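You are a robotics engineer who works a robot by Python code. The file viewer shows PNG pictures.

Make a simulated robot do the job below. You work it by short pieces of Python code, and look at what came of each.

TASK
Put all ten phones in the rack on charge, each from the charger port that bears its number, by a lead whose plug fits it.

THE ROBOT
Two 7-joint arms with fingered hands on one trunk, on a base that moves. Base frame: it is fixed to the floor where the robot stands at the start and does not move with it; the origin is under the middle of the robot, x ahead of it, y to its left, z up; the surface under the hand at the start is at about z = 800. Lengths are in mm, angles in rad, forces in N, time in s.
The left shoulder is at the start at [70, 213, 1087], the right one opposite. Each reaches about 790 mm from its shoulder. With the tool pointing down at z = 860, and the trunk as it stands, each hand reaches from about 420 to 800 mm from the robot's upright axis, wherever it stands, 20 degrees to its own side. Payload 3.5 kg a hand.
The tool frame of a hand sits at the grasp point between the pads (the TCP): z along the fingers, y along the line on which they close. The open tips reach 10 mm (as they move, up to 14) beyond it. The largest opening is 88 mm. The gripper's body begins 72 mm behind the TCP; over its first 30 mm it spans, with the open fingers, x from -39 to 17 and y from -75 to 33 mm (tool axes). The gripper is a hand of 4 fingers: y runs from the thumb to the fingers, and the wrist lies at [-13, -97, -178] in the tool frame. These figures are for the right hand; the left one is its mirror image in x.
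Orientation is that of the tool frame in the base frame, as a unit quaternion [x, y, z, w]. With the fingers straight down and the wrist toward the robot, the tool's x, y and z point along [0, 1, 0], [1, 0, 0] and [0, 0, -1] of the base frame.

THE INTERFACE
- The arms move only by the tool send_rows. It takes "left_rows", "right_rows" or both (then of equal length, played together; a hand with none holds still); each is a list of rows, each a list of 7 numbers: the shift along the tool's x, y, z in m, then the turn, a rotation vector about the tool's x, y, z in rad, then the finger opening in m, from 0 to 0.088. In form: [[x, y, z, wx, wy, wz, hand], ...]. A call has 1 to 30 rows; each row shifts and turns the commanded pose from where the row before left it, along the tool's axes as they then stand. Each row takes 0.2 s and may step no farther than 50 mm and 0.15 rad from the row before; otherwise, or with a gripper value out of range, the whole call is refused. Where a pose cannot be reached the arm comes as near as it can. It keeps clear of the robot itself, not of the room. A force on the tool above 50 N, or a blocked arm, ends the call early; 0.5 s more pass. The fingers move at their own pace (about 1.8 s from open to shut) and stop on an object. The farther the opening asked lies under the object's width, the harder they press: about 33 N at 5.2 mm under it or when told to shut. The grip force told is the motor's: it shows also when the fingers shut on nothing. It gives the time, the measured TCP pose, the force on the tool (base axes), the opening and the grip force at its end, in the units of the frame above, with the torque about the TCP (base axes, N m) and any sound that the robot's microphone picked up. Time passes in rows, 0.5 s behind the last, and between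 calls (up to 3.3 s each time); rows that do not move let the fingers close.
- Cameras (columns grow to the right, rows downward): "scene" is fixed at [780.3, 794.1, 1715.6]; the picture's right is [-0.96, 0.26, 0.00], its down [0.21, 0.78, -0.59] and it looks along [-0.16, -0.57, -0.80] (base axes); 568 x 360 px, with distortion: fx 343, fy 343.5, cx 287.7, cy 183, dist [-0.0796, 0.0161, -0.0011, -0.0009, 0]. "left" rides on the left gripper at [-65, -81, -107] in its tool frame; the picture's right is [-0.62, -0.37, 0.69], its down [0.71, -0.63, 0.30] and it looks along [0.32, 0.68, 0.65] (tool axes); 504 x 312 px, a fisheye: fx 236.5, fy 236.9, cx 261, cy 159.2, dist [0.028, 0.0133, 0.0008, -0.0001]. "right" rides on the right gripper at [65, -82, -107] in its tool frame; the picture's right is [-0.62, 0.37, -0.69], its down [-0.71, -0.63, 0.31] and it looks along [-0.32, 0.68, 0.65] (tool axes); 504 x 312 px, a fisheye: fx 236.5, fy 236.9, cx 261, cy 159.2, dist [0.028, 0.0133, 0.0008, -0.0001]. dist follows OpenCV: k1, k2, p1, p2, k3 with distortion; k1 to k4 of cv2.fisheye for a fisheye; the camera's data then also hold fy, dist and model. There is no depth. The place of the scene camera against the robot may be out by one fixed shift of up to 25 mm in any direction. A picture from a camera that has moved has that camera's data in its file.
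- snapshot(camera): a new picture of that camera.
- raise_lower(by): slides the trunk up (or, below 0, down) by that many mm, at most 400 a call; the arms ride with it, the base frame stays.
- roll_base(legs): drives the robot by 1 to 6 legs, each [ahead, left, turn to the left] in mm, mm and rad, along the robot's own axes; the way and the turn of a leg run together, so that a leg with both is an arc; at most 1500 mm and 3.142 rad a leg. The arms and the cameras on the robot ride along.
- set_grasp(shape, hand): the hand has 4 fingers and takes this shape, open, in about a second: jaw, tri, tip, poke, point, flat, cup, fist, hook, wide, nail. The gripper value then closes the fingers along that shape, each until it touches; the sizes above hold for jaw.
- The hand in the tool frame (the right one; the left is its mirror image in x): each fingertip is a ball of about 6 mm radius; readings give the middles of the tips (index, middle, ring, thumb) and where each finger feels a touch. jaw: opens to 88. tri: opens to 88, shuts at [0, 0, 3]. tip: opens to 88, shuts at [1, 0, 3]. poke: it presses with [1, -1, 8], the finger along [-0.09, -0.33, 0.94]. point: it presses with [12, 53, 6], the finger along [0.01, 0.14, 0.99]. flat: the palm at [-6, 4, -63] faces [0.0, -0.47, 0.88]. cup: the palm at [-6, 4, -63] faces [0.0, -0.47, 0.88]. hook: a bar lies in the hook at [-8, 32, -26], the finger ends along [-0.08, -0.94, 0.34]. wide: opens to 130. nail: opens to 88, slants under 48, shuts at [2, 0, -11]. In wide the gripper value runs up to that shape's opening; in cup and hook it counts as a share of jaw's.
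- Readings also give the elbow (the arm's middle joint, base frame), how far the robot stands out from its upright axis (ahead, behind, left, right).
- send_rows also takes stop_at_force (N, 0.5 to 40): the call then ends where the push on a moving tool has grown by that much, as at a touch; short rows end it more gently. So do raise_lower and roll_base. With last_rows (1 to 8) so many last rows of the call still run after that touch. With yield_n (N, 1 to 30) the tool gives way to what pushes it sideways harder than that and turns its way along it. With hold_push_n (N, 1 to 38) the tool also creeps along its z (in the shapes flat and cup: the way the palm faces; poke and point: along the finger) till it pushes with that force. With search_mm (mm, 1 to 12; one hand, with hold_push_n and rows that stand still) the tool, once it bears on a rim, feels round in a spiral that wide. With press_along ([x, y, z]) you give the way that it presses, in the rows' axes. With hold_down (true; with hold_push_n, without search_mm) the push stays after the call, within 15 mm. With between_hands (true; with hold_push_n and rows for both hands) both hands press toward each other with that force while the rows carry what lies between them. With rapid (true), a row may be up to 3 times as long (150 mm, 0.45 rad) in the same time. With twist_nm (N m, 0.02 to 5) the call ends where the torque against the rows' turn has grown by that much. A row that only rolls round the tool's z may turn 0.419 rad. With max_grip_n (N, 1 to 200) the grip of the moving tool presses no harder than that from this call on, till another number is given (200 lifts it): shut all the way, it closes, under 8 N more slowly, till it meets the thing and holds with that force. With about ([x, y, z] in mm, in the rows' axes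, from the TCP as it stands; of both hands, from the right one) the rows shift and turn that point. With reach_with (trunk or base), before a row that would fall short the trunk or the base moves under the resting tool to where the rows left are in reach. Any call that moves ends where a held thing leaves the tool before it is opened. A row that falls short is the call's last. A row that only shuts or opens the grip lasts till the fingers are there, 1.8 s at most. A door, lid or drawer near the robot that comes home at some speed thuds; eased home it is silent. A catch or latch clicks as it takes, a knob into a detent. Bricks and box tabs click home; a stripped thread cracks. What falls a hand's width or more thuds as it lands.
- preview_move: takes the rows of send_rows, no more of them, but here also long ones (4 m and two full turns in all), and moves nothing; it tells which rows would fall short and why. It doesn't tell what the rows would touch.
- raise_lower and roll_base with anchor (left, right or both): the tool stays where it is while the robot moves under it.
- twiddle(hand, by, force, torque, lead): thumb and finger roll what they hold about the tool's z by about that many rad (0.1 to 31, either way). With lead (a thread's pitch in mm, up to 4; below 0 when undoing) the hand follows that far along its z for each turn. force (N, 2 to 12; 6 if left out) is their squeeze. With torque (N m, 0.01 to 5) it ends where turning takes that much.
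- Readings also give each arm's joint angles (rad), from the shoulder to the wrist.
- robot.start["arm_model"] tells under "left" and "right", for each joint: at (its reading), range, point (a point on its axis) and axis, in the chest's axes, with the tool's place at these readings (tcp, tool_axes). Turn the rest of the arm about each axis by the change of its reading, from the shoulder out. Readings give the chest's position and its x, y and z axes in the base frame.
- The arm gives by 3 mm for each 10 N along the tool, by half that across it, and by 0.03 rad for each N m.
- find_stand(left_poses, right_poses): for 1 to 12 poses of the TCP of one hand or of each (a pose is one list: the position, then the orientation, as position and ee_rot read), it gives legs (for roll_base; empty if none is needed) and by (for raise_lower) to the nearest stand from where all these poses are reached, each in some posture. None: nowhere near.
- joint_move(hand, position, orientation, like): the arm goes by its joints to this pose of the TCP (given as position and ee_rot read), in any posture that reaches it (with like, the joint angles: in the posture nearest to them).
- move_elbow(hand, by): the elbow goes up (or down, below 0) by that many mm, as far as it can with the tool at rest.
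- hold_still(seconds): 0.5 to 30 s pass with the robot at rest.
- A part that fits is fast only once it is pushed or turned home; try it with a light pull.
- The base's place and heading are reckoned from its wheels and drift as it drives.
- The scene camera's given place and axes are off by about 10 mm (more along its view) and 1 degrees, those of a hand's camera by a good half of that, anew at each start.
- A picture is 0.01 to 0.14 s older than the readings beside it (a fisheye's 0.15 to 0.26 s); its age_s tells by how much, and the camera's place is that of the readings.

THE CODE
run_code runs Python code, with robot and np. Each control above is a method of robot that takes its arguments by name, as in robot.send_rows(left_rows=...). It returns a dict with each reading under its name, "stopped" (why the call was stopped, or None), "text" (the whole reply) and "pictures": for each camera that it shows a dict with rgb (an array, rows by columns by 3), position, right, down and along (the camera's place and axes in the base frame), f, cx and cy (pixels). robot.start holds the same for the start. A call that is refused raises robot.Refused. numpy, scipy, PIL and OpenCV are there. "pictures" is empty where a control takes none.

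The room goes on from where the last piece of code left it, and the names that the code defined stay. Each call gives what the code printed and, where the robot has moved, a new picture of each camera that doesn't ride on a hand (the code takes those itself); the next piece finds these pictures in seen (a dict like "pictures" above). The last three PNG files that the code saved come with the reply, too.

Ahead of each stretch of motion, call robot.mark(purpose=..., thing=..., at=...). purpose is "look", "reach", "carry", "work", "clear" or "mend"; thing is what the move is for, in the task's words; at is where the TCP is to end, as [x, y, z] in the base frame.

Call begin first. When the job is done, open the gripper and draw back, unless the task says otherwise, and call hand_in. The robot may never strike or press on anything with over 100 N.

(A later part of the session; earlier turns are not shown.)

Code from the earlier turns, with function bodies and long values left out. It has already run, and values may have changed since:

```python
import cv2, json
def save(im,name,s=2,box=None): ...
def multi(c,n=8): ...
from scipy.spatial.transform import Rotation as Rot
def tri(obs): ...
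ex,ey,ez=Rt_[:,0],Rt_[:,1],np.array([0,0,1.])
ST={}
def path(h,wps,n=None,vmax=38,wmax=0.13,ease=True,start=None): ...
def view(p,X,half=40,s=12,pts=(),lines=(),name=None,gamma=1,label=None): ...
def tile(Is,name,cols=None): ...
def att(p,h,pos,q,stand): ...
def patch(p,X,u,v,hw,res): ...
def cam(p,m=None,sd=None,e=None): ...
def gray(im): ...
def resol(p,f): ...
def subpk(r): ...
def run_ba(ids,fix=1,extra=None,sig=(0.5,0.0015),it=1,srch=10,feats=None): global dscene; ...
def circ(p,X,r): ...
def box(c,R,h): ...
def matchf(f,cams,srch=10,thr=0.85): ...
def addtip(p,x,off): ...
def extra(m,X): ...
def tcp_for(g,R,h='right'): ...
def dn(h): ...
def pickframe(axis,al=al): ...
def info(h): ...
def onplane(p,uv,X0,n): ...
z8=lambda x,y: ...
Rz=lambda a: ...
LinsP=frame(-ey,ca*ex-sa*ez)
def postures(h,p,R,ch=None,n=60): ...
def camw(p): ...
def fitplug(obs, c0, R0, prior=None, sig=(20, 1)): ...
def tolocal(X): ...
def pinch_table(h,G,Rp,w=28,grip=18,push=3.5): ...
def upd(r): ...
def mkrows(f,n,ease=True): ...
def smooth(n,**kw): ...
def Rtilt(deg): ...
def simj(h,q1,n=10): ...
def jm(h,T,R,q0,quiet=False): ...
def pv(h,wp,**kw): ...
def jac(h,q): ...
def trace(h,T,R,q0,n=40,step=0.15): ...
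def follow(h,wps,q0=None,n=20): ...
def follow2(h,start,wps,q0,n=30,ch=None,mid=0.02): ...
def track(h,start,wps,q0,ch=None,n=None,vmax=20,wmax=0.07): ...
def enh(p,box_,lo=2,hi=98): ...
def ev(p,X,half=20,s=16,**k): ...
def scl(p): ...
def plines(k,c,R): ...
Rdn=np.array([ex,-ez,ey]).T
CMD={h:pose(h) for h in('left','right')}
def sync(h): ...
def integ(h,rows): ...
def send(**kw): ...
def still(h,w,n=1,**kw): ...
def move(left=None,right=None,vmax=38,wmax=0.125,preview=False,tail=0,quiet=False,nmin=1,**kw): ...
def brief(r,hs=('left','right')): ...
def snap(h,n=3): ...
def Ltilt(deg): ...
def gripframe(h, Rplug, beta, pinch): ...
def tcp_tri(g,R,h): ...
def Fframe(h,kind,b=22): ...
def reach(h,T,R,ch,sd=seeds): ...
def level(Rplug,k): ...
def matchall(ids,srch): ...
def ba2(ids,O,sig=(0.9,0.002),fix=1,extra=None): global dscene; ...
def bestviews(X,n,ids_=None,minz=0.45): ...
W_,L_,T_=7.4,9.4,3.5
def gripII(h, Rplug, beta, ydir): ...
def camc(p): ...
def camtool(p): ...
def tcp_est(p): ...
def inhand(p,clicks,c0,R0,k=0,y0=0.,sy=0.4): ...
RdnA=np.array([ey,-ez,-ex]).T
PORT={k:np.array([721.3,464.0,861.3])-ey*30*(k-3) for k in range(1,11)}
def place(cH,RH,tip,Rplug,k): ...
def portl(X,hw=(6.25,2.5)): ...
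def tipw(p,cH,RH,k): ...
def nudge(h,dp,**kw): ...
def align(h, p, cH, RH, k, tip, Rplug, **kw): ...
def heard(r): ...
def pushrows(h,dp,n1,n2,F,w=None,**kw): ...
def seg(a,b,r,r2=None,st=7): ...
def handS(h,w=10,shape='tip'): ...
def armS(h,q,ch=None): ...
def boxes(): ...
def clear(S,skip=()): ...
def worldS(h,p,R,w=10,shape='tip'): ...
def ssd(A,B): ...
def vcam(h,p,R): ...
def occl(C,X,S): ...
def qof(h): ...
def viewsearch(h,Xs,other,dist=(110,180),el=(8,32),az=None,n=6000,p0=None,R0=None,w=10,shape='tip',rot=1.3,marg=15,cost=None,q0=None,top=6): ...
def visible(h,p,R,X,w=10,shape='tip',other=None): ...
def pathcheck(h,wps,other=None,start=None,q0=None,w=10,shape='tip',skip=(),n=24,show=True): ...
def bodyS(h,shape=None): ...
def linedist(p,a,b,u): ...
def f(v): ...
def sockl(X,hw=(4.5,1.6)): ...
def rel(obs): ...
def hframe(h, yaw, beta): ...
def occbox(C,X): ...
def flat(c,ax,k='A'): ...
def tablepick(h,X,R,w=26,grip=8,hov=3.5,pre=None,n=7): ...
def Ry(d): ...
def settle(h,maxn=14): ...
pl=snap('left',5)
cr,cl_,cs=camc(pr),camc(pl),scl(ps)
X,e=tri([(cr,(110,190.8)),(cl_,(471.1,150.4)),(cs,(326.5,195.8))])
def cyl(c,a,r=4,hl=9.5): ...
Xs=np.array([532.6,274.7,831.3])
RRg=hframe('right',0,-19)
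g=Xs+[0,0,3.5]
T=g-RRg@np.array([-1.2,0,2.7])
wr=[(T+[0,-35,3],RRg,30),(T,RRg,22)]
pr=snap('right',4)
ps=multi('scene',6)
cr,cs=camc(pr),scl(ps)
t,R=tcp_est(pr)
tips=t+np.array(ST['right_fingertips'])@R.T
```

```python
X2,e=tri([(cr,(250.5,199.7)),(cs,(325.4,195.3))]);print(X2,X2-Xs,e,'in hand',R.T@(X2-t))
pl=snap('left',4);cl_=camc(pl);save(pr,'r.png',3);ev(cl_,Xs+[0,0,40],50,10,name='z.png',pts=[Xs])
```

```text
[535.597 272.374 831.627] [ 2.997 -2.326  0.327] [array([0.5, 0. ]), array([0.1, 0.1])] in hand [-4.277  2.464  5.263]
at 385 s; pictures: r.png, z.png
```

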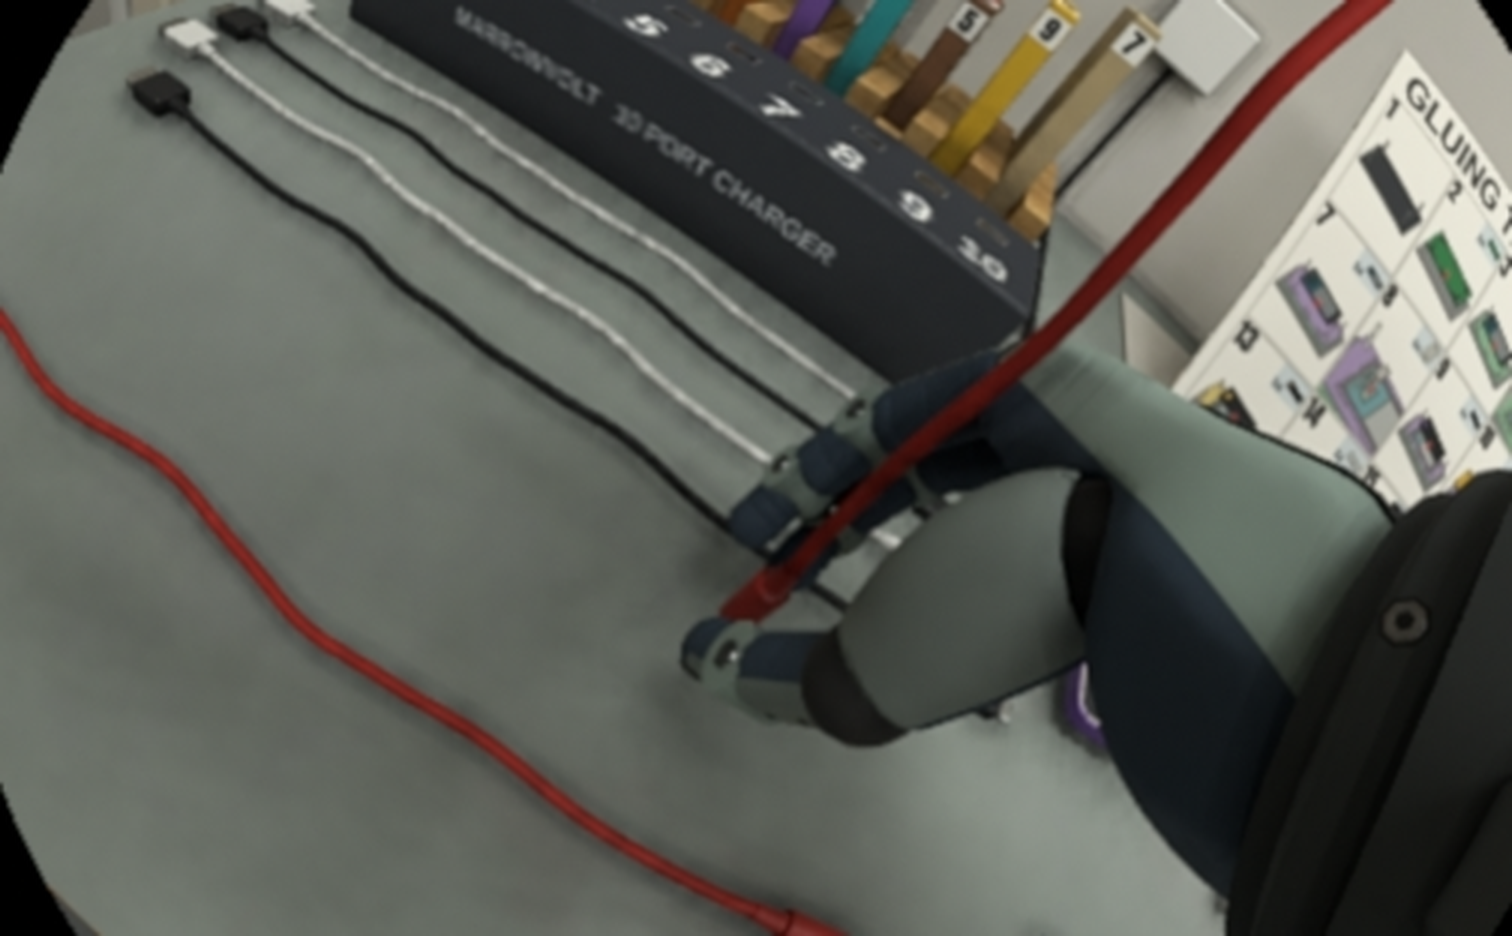

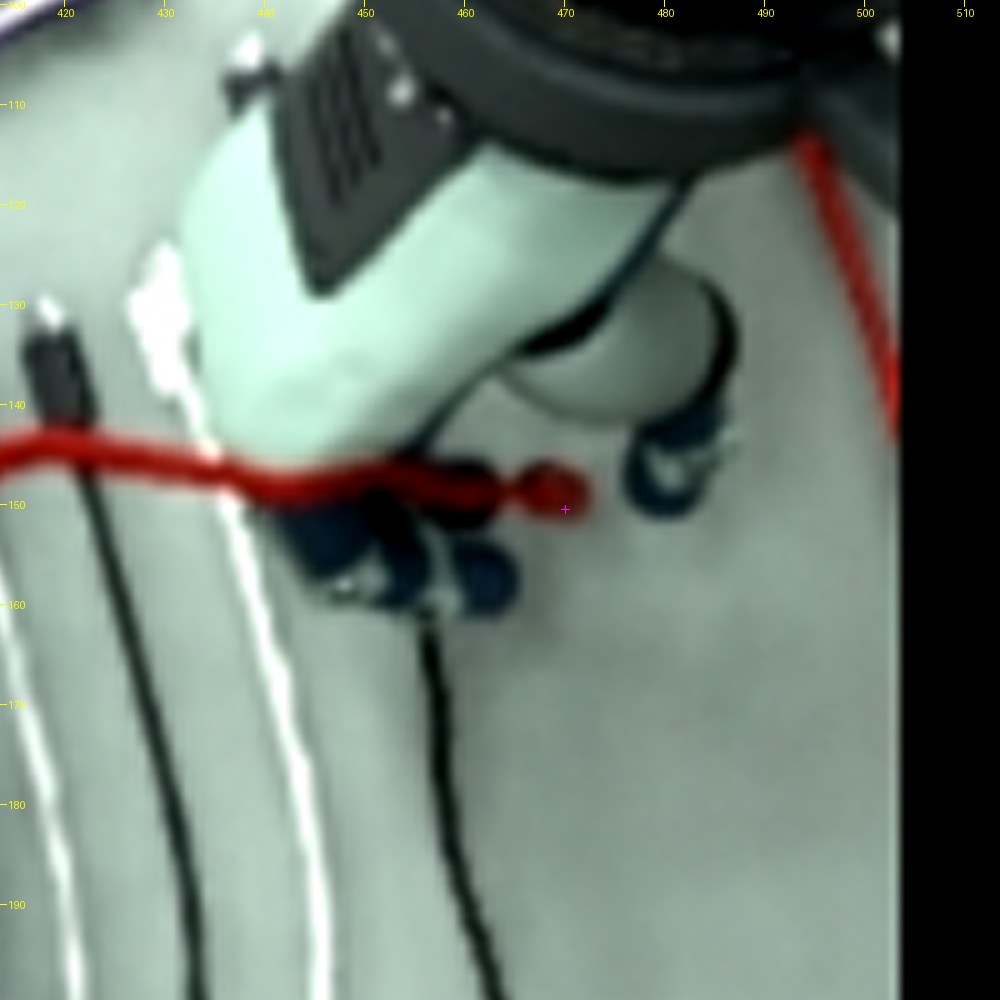

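```python
d=(X2+[0,0,3.5])-(t+R@np.array([-0.5,0.3,2.9]));print(d)
p,R0=CMD['right'];r=move(right=(p+d,R0,16),nmin=2,quiet=True)
r=still('right',0,1,max_grip_n=6);r=still('right',0,3,max_grip_n=9);brief(r,['right']);print(ST['right_fingertips'])
pr=snap('right',4);ps=multi('scene',6);pl=snap('left',3);cr,cs=camc(pr),scl(ps)
tile([ev(cr,X2,30,12),ev(cs,X2,15,24),ev(camc(pl),X2,15,24)],'z.png')
```

```text
[ 2.05  -2.884  0.034]
t 388.0 stopped=None
 right p=[533.1, 271.9, 837.9] F=[0.03, -0.21, -0.04] w=0.0 g=7.7 q=[ 1.94  0.65  0.48  2.31  0.16  0.83 -0.36]
   touch [[4.0, 4.8, 3.2], [-3.8, 4.8, 5.9], None, [1.2, -1.0, 3.3]]
[[7.1, 6.2, 4.5], [-7.9, 5.5, 3.9], [-20.7, -5.0, -53.1], [1.3, -6.4, 2.5]]
at 389 s; pictures: scene
```

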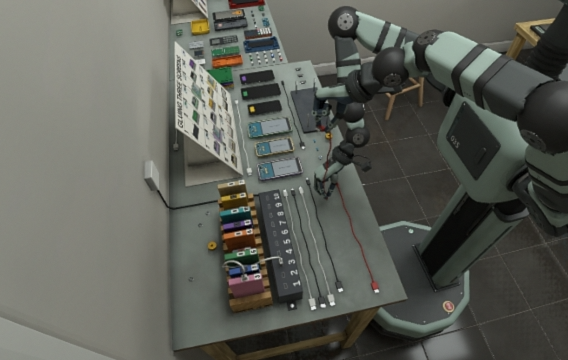

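View z.png

```text
The path z.png is not an absolute path, it should start with `/`. Maybe you meant /z.png?
```

```python
tile([ev(cr,X2,30,12),ev(cs,X2,15,24)],'z3.png')
```

```text
at 389 s; pictures: z3.png
```

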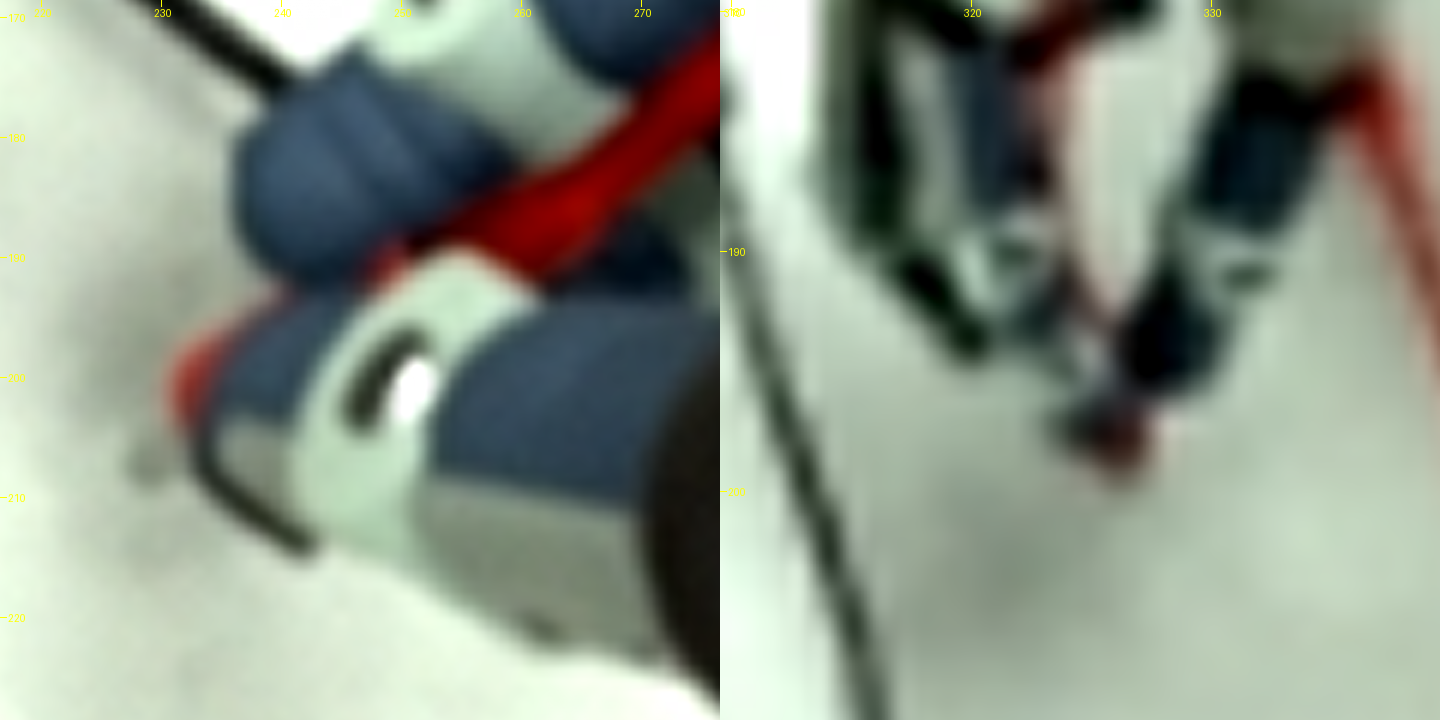

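```python
def dual(wl,wr,n=30,skip=(),sl=None,sr=None):
    sh={h:ST[h+'_shape'] for h in('left','right')}
    W={'left':wl,'right':wr};F={};T={}
    for h in W:
        F[h]=path(h,W[h],start=CMD[h])[0];T[h]=track(h,CMD[h],W[h],qof(h),n=n)
    m=min(len(T['left']),len(T['right']));out=[];cm={'left':(999,),'right':(999,)}
    for i,u in enumerate(np.linspace(0,1,n+1)[:m]):
        B={};P={}
        for h in W:
            p,R,w=F[h](u);P[h]=p;B[h]=np.vstack([worldS(h,p,R,w,sh[h]),armS(h,T[h][i,:7])]);cm[h]=min(cm[h],clear(B[h],skip)+(round(float(u),2),))
        out.append((ssd(B['left'],B['right']),np.linalg.norm(P['left']-P['right'])))
    out=np.array(out);print('mutual %.0f at %d; dist'%(out[:,0].min(),out[:,0].argmin()),out[::3,1].round())
    for h in W: print(' ',h,'clear',float(cm[h][0]),cm[h][1:],'ikerr %.1f margin %.2f'%(T[h][:,7].max(),T[h][:,8].min()),T[h][-1,:7].round(2))
    return T
Rl=hframe('left',-55,5)
wl=[((610,370,1110),hframe('left',-55,20),0),((660,480,1030),hframe('left',-55,12),0),((685,510,925),Rl,0)]
wr=[((545,290,890),RRg,0),((585,340,1010),RRg,0),((645,440,1125),RRg,0)]
T=dual(wl,wr,skip=('table',))
```

```text
mutual 56 at 15; dist [334. 283. 235. 191. 155. 131. 121. 123. 136. 170. 216.]
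  left clear 49.4 ('A3', 1.0) ikerr 0.0 margin 0.40 [ 1.96  0.57  0.88  1.62  0.42 -0.17 -1.44]
  right clear 99.1 ('charger', 0.03) ikerr 0.0 margin 0.17 [ 2.52  0.11  0.95  1.72  0.71 -0.17  0.29]
at 389 s; pictures: none, as the robot has not moved
```

```python
robot.mark(purpose='carry',thing='red lead, A plug toward port 2',at=[685,510,925])
r=smooth(19,left=wl,right=wr,tail=1)
pr=snap('right',2);pl=snap('left',2);save(pl,'l.png',3);save(pr,'r.png',3)
```

```text
t 394.2 stopped=None
 left p=[686.0, 510.6, 925.1] F=[0.1, 0.2, 0.5] w=10.6 g=9.2 q=[ 1.97  0.56  0.88  1.63  0.43 -0.16 -1.42]
   touch [[-0.2, 7.2, 2.9], None, None, [0.5, -9.2, 3.1]]
 right p=[645.5, 439.1, 1124.4] F=[-0.4, -0.1, 0.4] w=0.0 g=6.2 q=[ 2.53  0.13  0.95  1.74  0.71 -0.17  0.29]
  err left [1.  0.6 0.1] [0.2 0.4 0.1]
  err right [ 0.5 -0.9 -0.6] [-0. -0.  0.]
at 394 s; pictures: scene, l.png, r.png
```

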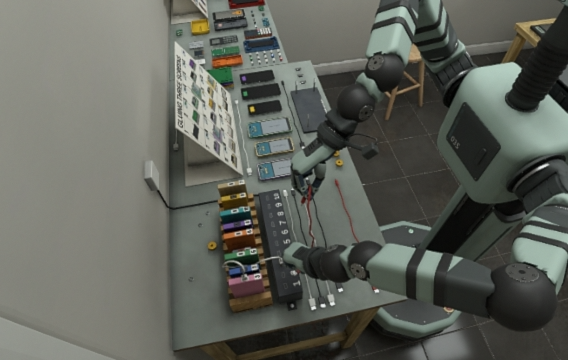

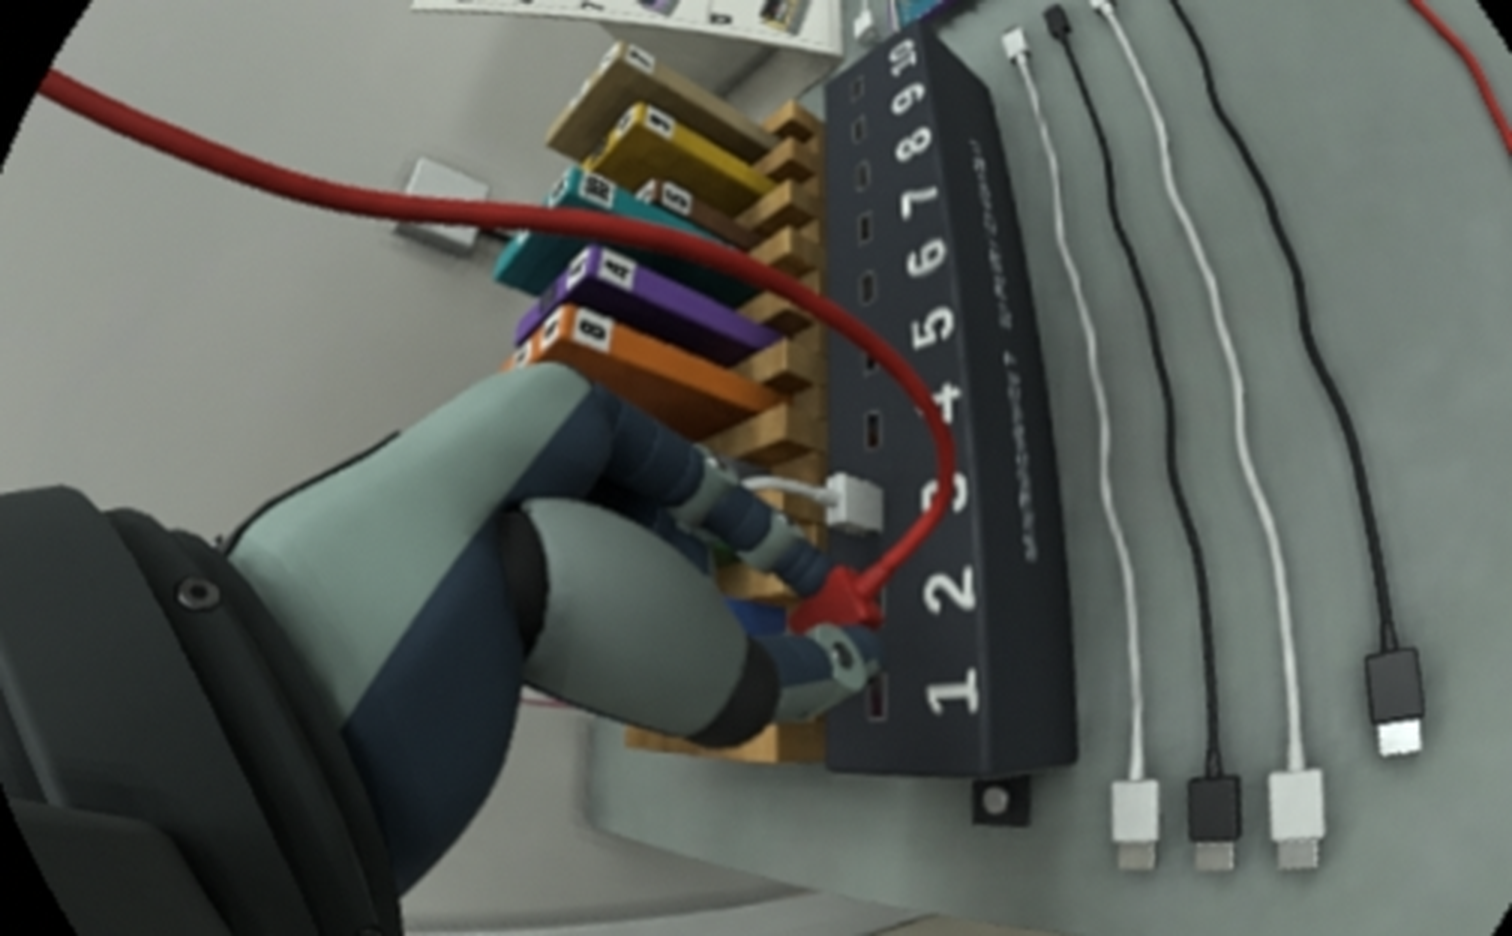

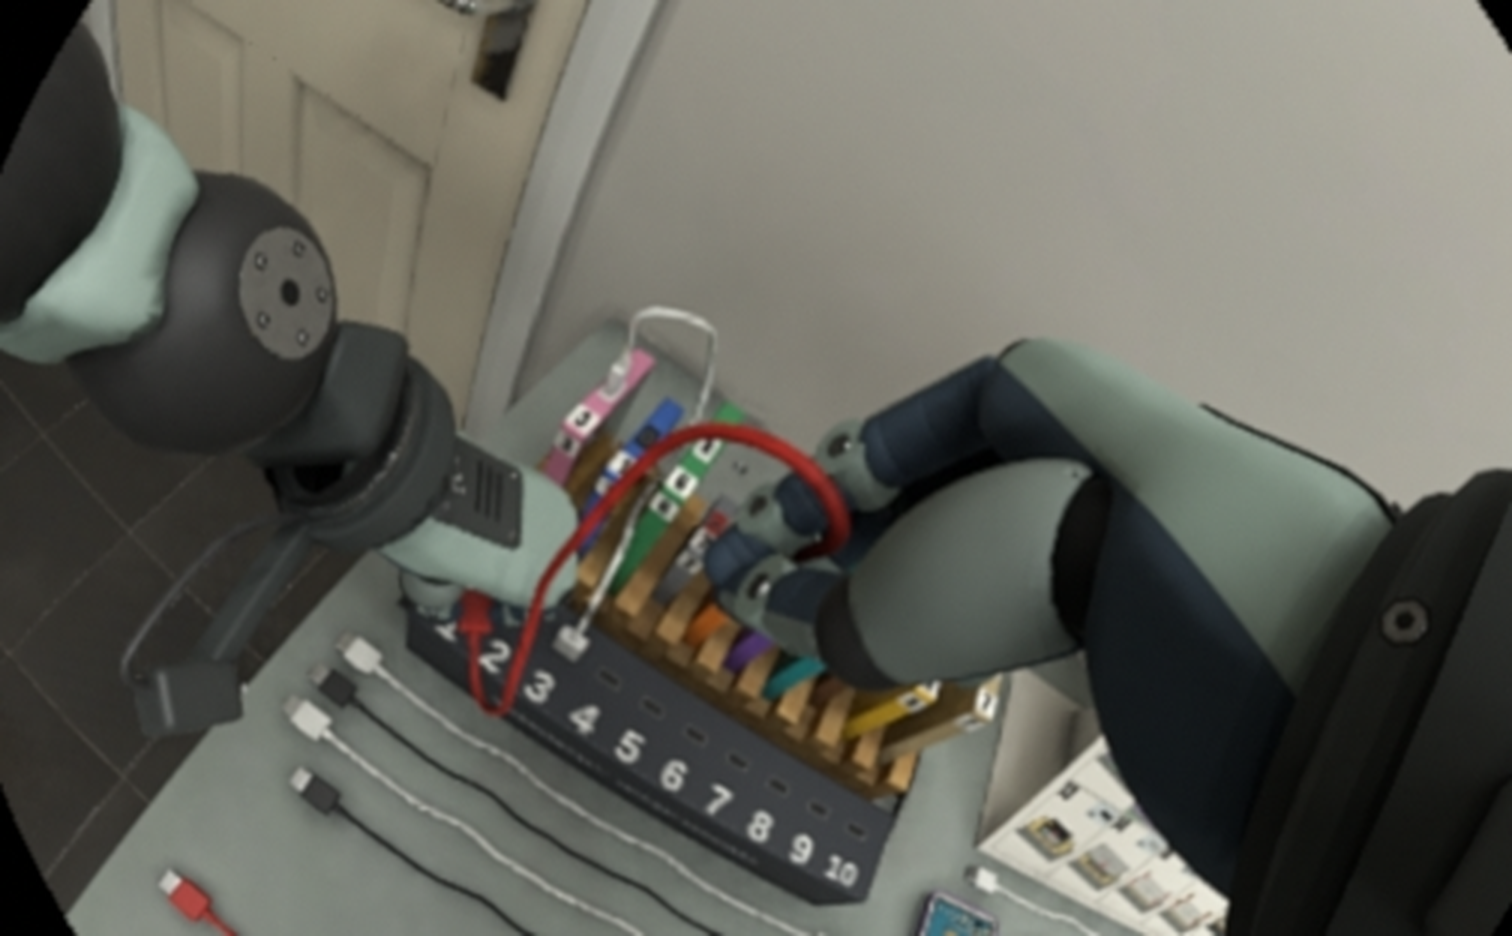

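```python
robot.mark(purpose='reach',thing='USB-A plug of the red lead, hanging, to take it upright',at=[610,490,905])
pR=CMD['right'][0];pL,RLc=CMD['left']
r=move(left=(pL+[-5,-4,-2],RLc,0),right=(pR+[0,0,22],RRg,0),nmin=4,quiet=True)
wl=[(pL+[-5,-2,-2],RLc,30),((672,545,935),hframe('left',-62,12),32),((620,540,925),hframe('left',-80,32),32),((595,500,912),LinsP,32)]
r=still('left',30,1)
r=smooth(12,left=wl[1:])
settle('left')
pr=snap('right',3);pl=snap('left',3);save(pl,'l.png',3);save(pr,'r.png',3)
```

```text
t 400.6 stopped=None
 left p=[594.4, 499.2, 911.0] F=[-0.3, 0.0, 0.5] w=29.6 g=0.1 q=[ 1.92  0.86  0.7   2.23 -0.04  0.39 -2.54]
  err left [-0.6 -0.8 -1. ] [0.2 0.4 0.2]
settled after 1 4
at 401 s; pictures: scene, l.png, r.png
```

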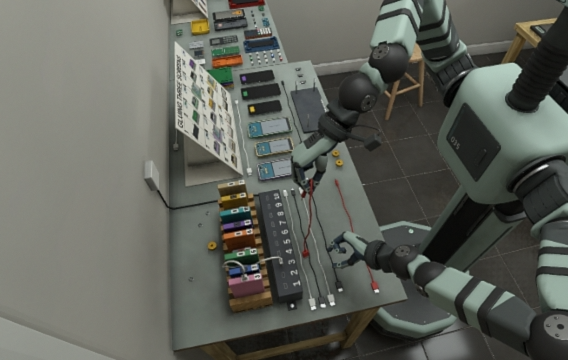

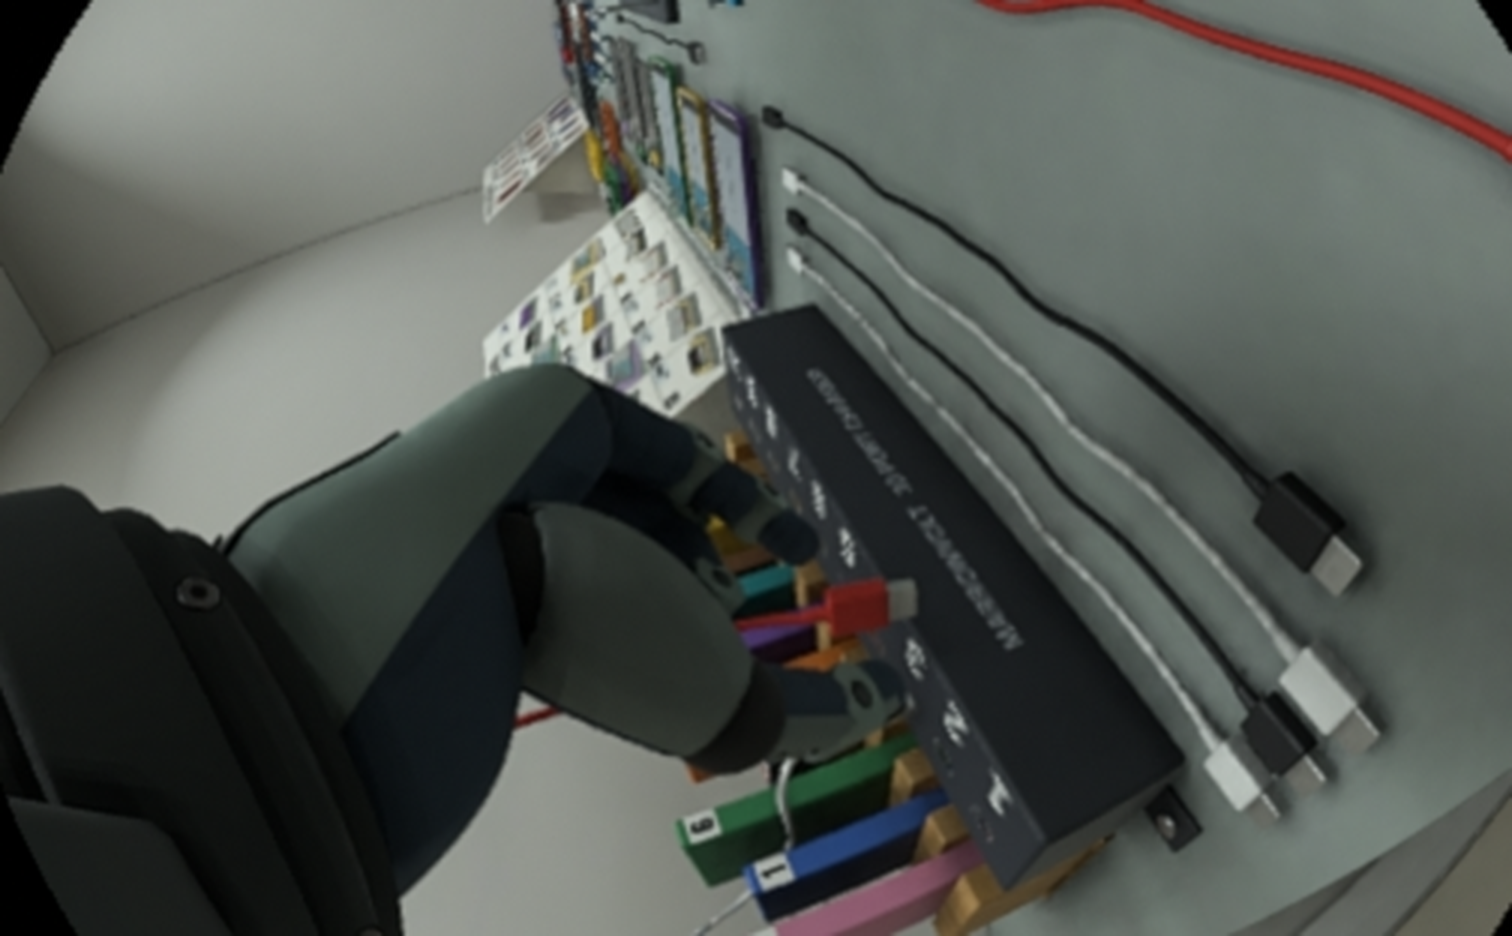

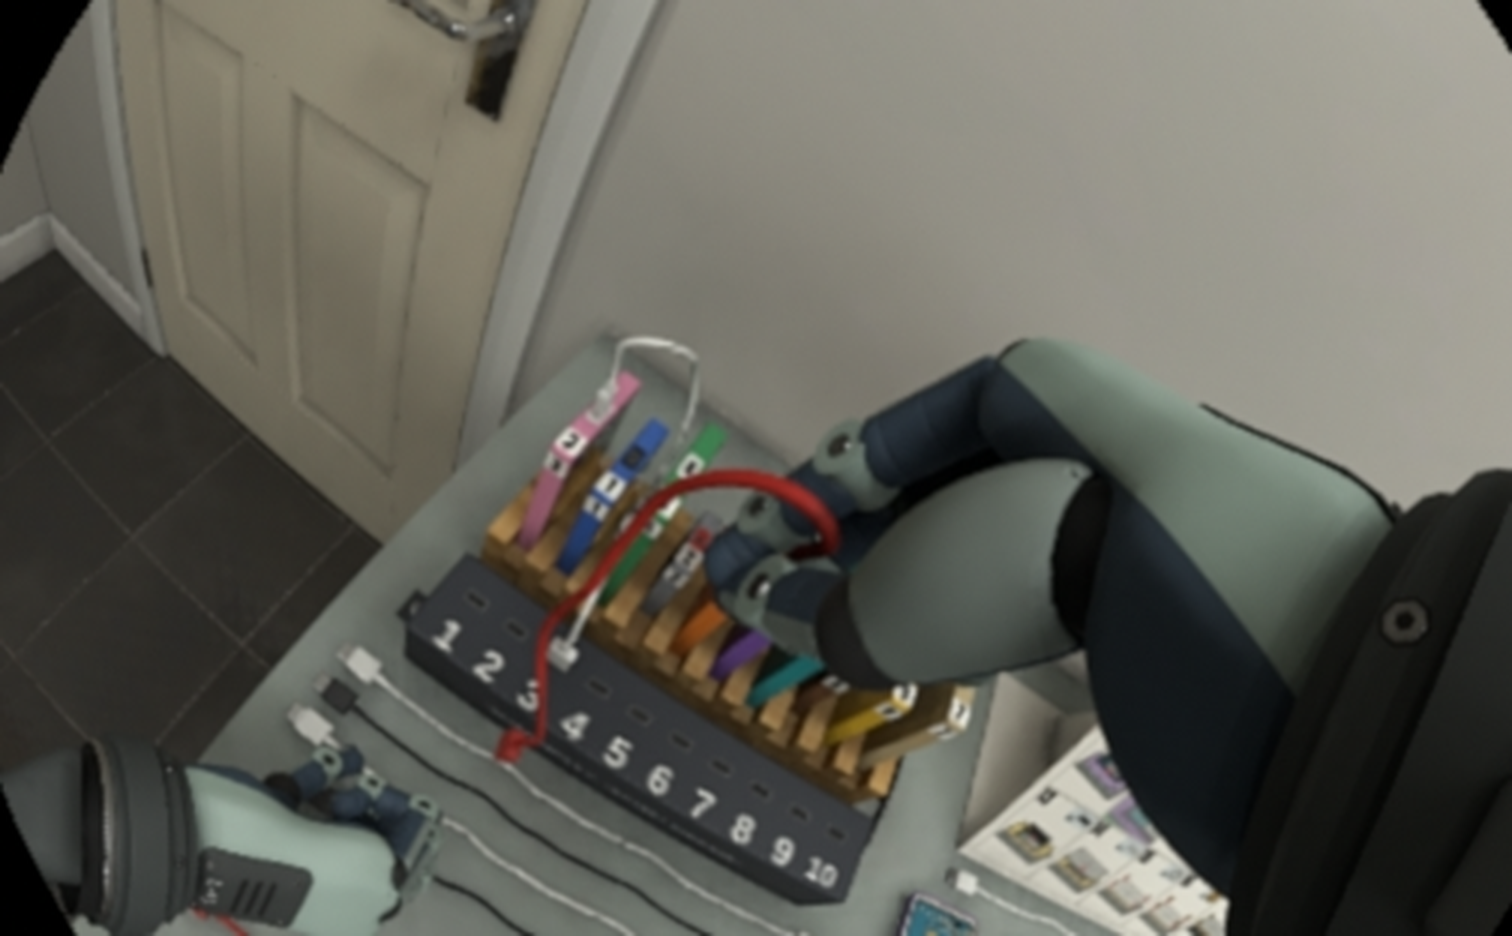

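```python
pr=snap('right',8);pl=snap('left',8);ps=multi('scene',8);cr,cl_,cs=camc(pr),camc(pl),scl(ps)
X,e=tri([(cl_,(286,201.5)),(cr,(170.5,248.5))]);print(X,e)
tile([ev(cl_,X+[0,0,-4],22,20),ev(cr,X,11,40),ev(cs,X,11,40)],'z.png',2)
```

```text
[656.867 460.007 881.206] [array([0.1, 0.6]), array([0.1, 0.3])]
at 401 s; pictures: z.png
```

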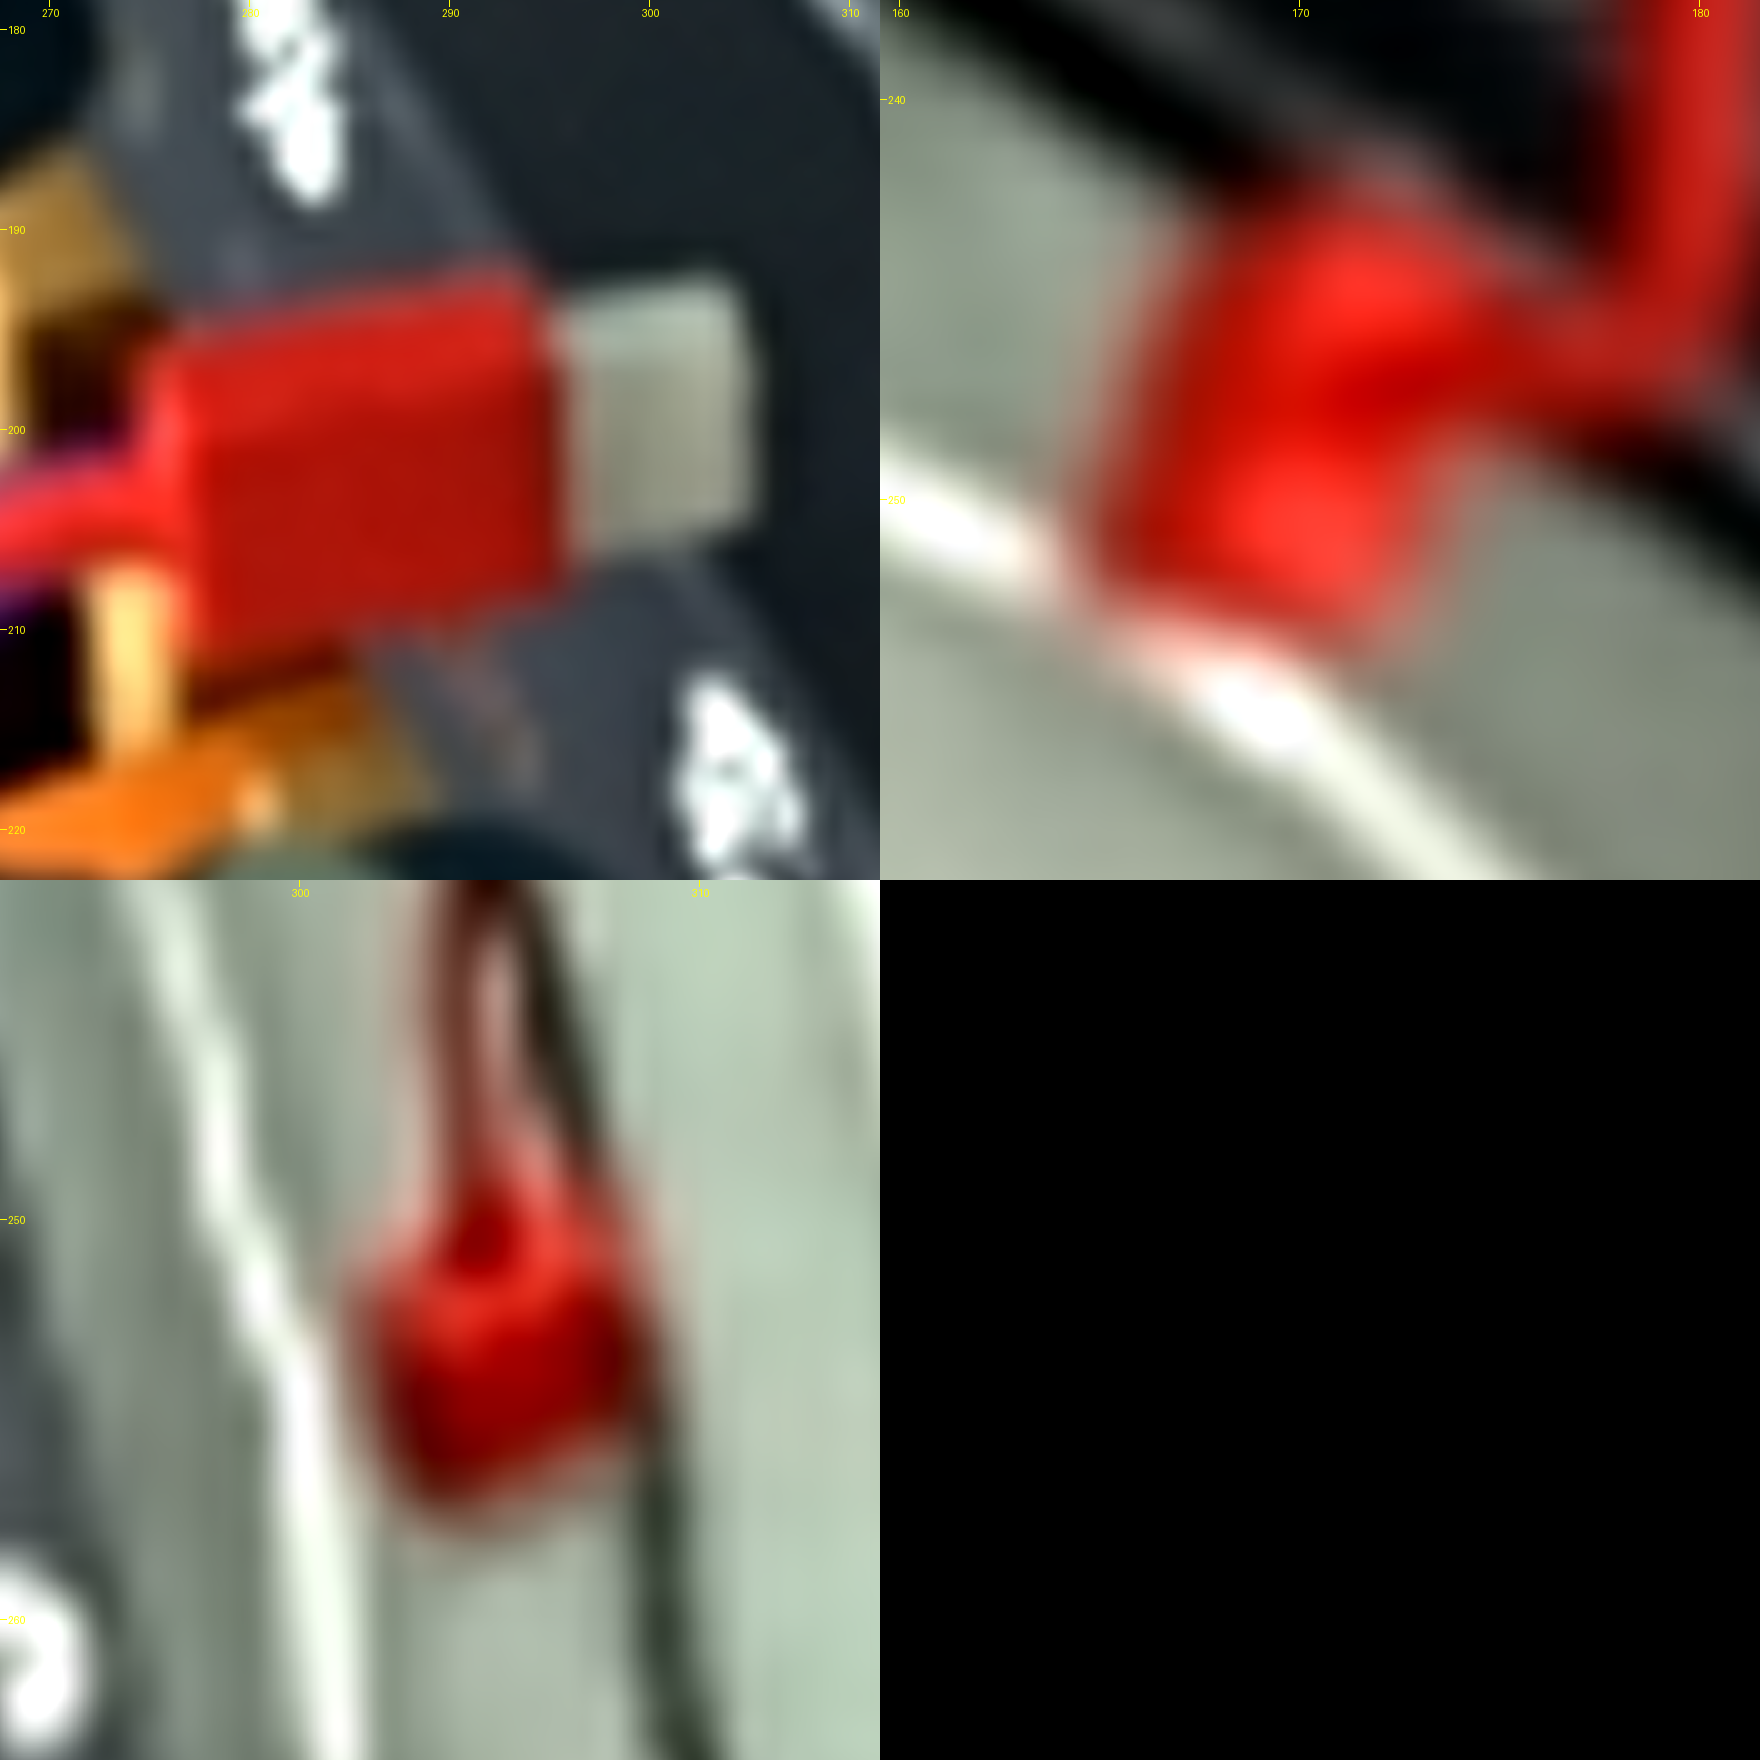

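```python
obs=[(cl_,(-W_,L_,T_),(295.5,196)),(cl_,(W_,L_,T_),(296.3,208.3)),(cl_,(-W_,L_,-T_),(293.8,191.8)),(cl_,(W_,-L_,T_),(277.6,212.3)),(cl_,(-W_,-L_,T_),(277.2,200.3)),(cl_,(-W_,-L_,-T_),(275.8,195)),(cl_,(6,18.5,2.25),(305.3,204.6)),(cl_,(-6,18.5,-2.25),(304,192.2)),
     (cr,(W_-2,-L_,0),(172.2,244.3)),(cr,(-W_+2,-L_,0),(170,251.3)),(cs,(0,0,0),(304.9,253.2))]
Rp0=Rz(np.radians(14))@Rdn
if Rp0[1,2]<0: Rp0=Rp0*[-1,1,-1]
cw,Rw=fitplug(obs,X,Rp0);print(cw,Rw,np.degrees(np.arctan2(Rw[1,0],Rw[0,0])))
for yaw,lean,hx in((76,-19,660),(76,-10,670),(76,0,680),(65,-19,660),(65,-10,680)):
    Rn=hframe('right',yaw,lean);off=Rz(np.radians(yaw))@((CMD['right'][0]-cw)*[1,1,0]);pn=np.array([hx,485,1160.])+off
    print(yaw,lean,pn.round(),end=' ');pathcheck('right',[(pn,Rn,0),(pn+[722-hx,8,-20],Rn,0)],bodyS('left'),shape='tri')
```

```text
res px [ 0.6  0.2  0.4 -0.   0.3  0.4  0.5 -0.2 -0.3 -0.3 -0.4  0.9 -0.3 -0.  -0.6  0.1  0.1  1.1  0.5  0.6  0.1  0.1]
[655.417 461.152 881.745] [[ 0.963 -0.001 -0.269]
 [ 0.264  0.192  0.945]
 [ 0.05  -0.981  0.185]] 15.332527230829541
76 -19 [ 678.  470. 1160.] right rows 12 hand (np.float64(178.4), 'Ppink', np.float64(0.92)) arm (np.float64(222.0), 'wall') other 168 ikerr 10.9 margin 0.23 [ 1.96 -0.17  0.81  0.34 -0.   -1.47 -0.75]
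76 -10 [ 688.  470. 1160.] right rows 12 hand (np.float64(152.2), 'Ppink', np.float64(1.0)) arm (np.float64(225.4), 'wall') other 168 ikerr 39.5 margin 0.02 [ 1.85 -0.3   0.71  0.05  0.   -1.52 -0.85]
76 0 [ 698.  470. 1160.] right rows 12 hand (np.float64(153.3), 'Ppink', np.float64(1.0)) arm (np.float64(230.0), 'wall') other 168 ikerr 0.5 margin 0.19 [ 2.03 -0.21  0.68  0.43  0.07 -1.22 -0.96]
65 -19 [ 675.  467. 1160.] right rows 10 hand (np.float64(153.5), 'Ppink', np.float64(1.0)) arm (np.float64(217.4), 'wall') other 168 ikerr 20.8 margin 0.03 [ 1.84 -0.27  0.75  0.06  0.01 -1.48 -0.63]
65 -10 [ 695.  467. 1160.] right rows 10 hand (np.float64(154.4), 'Ppink', np.float64(1.0)) arm (np.float64(224.6), 'wall') other 168 ikerr 0.4 margin 0.21 [ 2.01 -0.19  0.71  0.42  0.11 -1.23 -0.77]
at 401 s; pictures: none, as the robot has not moved
```

```python
for yaw,lean,hx,hy in((58,-10,680,470),(58,-15,680,460),(62,-10,680,470)):
    Rn=hframe('right',yaw,lean);off=Rz(np.radians(yaw))@((CMD['right'][0]-cw)*[1,1,0]);pn=np.array([hx,hy,1165.])+off
    Rn2=hframe('right',45,-12);pn2=PORT[2]*[1,1,0]+[0,0,1140]+Rz(np.radians(45))@((CMD['right'][0]-cw)*[1,1,0])
    print(yaw,lean,pn.round(),end=' ');pathcheck('right',[(pn,Rn,0)],bodyS('left'),shape='tri');pathcheck('right',[(pn,Rn,0),(pn2,Rn2,0)],bodyS('left'),shape='tri')
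    Rl=hframe('left',15+yaw-180,44);pathcheck('left',[(np.array([hx,hy,902.]),Rl,26)])
```

```text
58 -10 [ 692.  450. 1165.] right rows 8 hand (np.float64(196.3), 'green', np.float64(0.92)) arm (np.float64(276.8), 'wall') other 168 ikerr 0.0 margin 0.41 [ 2.31  0.05  0.79  1.06  0.22 -0.91 -0.7 ]
right rows 10 hand (np.float64(158.7), 'Ppink', np.float64(1.0)) arm (np.float64(252.8), 'wall') other 168 ikerr 0.0 margin 0.35 [ 2.21 -0.05  0.78  0.9   0.3  -0.82 -0.57]
left rows 2 hand (np.float64(29.2), 'A3', np.float64(1.0)) arm (np.float64(118.6), 'charger') other 999 ikerr 0.0 margin 0.30 [ 1.83  0.63  0.76  1.69 -0.07 -0.19 -2.55]
58 -15 [ 692.  440. 1165.] right rows 8 hand (np.float64(196.2), 'green', np.float64(1.0)) arm (np.float64(266.9), 'wall') other 168 ikerr 0.0 margin 0.41 [ 2.27  0.09  0.81  1.03  0.2  -0.97 -0.68]
right rows 10 hand (np.float64(158.7), 'Ppink', np.float64(1.0)) arm (np.float64(252.8), 'wall') other 168 ikerr 0.0 margin 0.35 [ 2.21 -0.06  0.78  0.9   0.29 -0.82 -0.56]
left rows 2 hand (np.float64(26.0), 'A3', np.float64(1.0)) arm (np.float64(118.4), 'charger') other 999 ikerr 0.0 margin 0.30 [ 1.83  0.61  0.78  1.69 -0.06 -0.17 -2.54]
62 -10 [ 694.  451. 1165.] right rows 8 hand (np.float64(195.8), 'green', np.float64(0.88)) arm (np.float64(270.3), 'wall') other 168 ikerr 0.0 margin 0.41 [ 2.29  0.04  0.79  1.    0.18 -0.97 -0.75]
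right rows 11 hand (np.float64(158.7), 'Ppink', np.float64(1.0)) arm (np.float64(252.8), 'wall') other 168 ikerr 0.0 margin 0.35 [ 2.21 -0.05  0.79  0.9   0.3  -0.82 -0.57]
left rows 2 hand (np.float64(30.4), 'A3', np.float64(1.0)) arm (np.float64(120.8), 'charger') other 999 ikerr 0.0 margin 0.30 [ 1.84  0.63  0.77  1.74 -0.06 -0.1  -2.52]
at 401 s; pictures: none, as the robot has not moved
```

```python
yaw=62;Rn=hframe('right',yaw,-12);off=Rz(np.radians(yaw))@((CMD['right'][0]-cw)*[1,1,0]);pn=np.array([678,478,1165.])+off
Rl=hframe('left',-100,44)
r=smooth(14,right=(pn,Rn,0),left=((615,505,912),Rl,28),quiet=True)
settle('left')
pr=snap('right',6);pl=snap('left',6);ps=multi('scene',6);cr,cl_,cs=camc(pr),camc(pl),scl(ps)
X=np.array([678,478,900.])
tile([ev(cl_,X+[0,0,-4],40,12),ev(cr,X,24,20),ev(cs,X,16,30)],'z.png',2)
```

```text
settled after 4 6
at 404 s; pictures: scene, z.png
```

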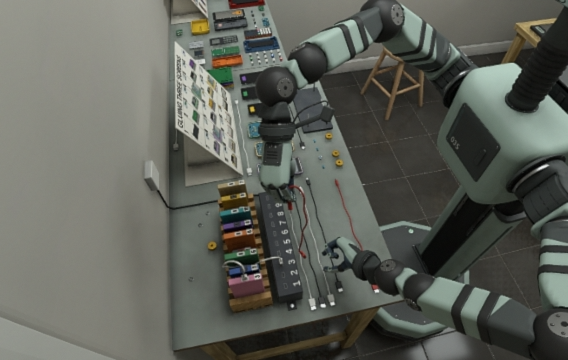

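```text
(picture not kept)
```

```python
obs=[(cl_,(-W_,L_,T_),(283.8,199.6)),(cl_,(W_,L_,T_),(289,205.6)),(cl_,(W_,L_,-T_),(292.6,211)),(cl_,(-W_,-L_,T_),(267.3,210)),(cl_,(W_,-L_,T_),(272.3,215.2)),(cl_,(W_,-L_,-T_),(275,221)),
     (cr,(W_,L_,T_),(139.2,238)),(cr,(-W_,L_,T_),(141.7,247.8)),(cr,(W_,-L_,T_),(143.5,236.3)),(cr,(-W_,-L_,T_),(146,246.3)),(cs,(0,0,0),(302.5,254))]
cw,Rw=fitplug(obs,np.array([668,475,895.]),RdnA);print(cw,Rw,np.degrees(Rot.from_matrix(Rw@RdnA.T).as_rotvec()))
tile([ev(cl_,cw+[0,0,-4],22,20,lines=plines('A',cw,Rw)),ev(cr,cw,11,40,lines=plines('A',cw,Rw))],'z.png',2)
```

```text
res px [ 0.3  0.5  0.7 -0.5  0.1  0.2 -0.2  0.2 -0.6  0.7 -0.   0.9 -0.6  1.1 -0.7  0.3 -0.7  0.8 -0.7  0.2  0.2  0.1]
[663.53  466.665 893.519] [[-0.355 -0.237 -0.904]
 [ 0.934 -0.049 -0.354]
 [ 0.04  -0.97   0.239]] [-0.005 14.093 23.199]
at 404 s; pictures: z.png
```

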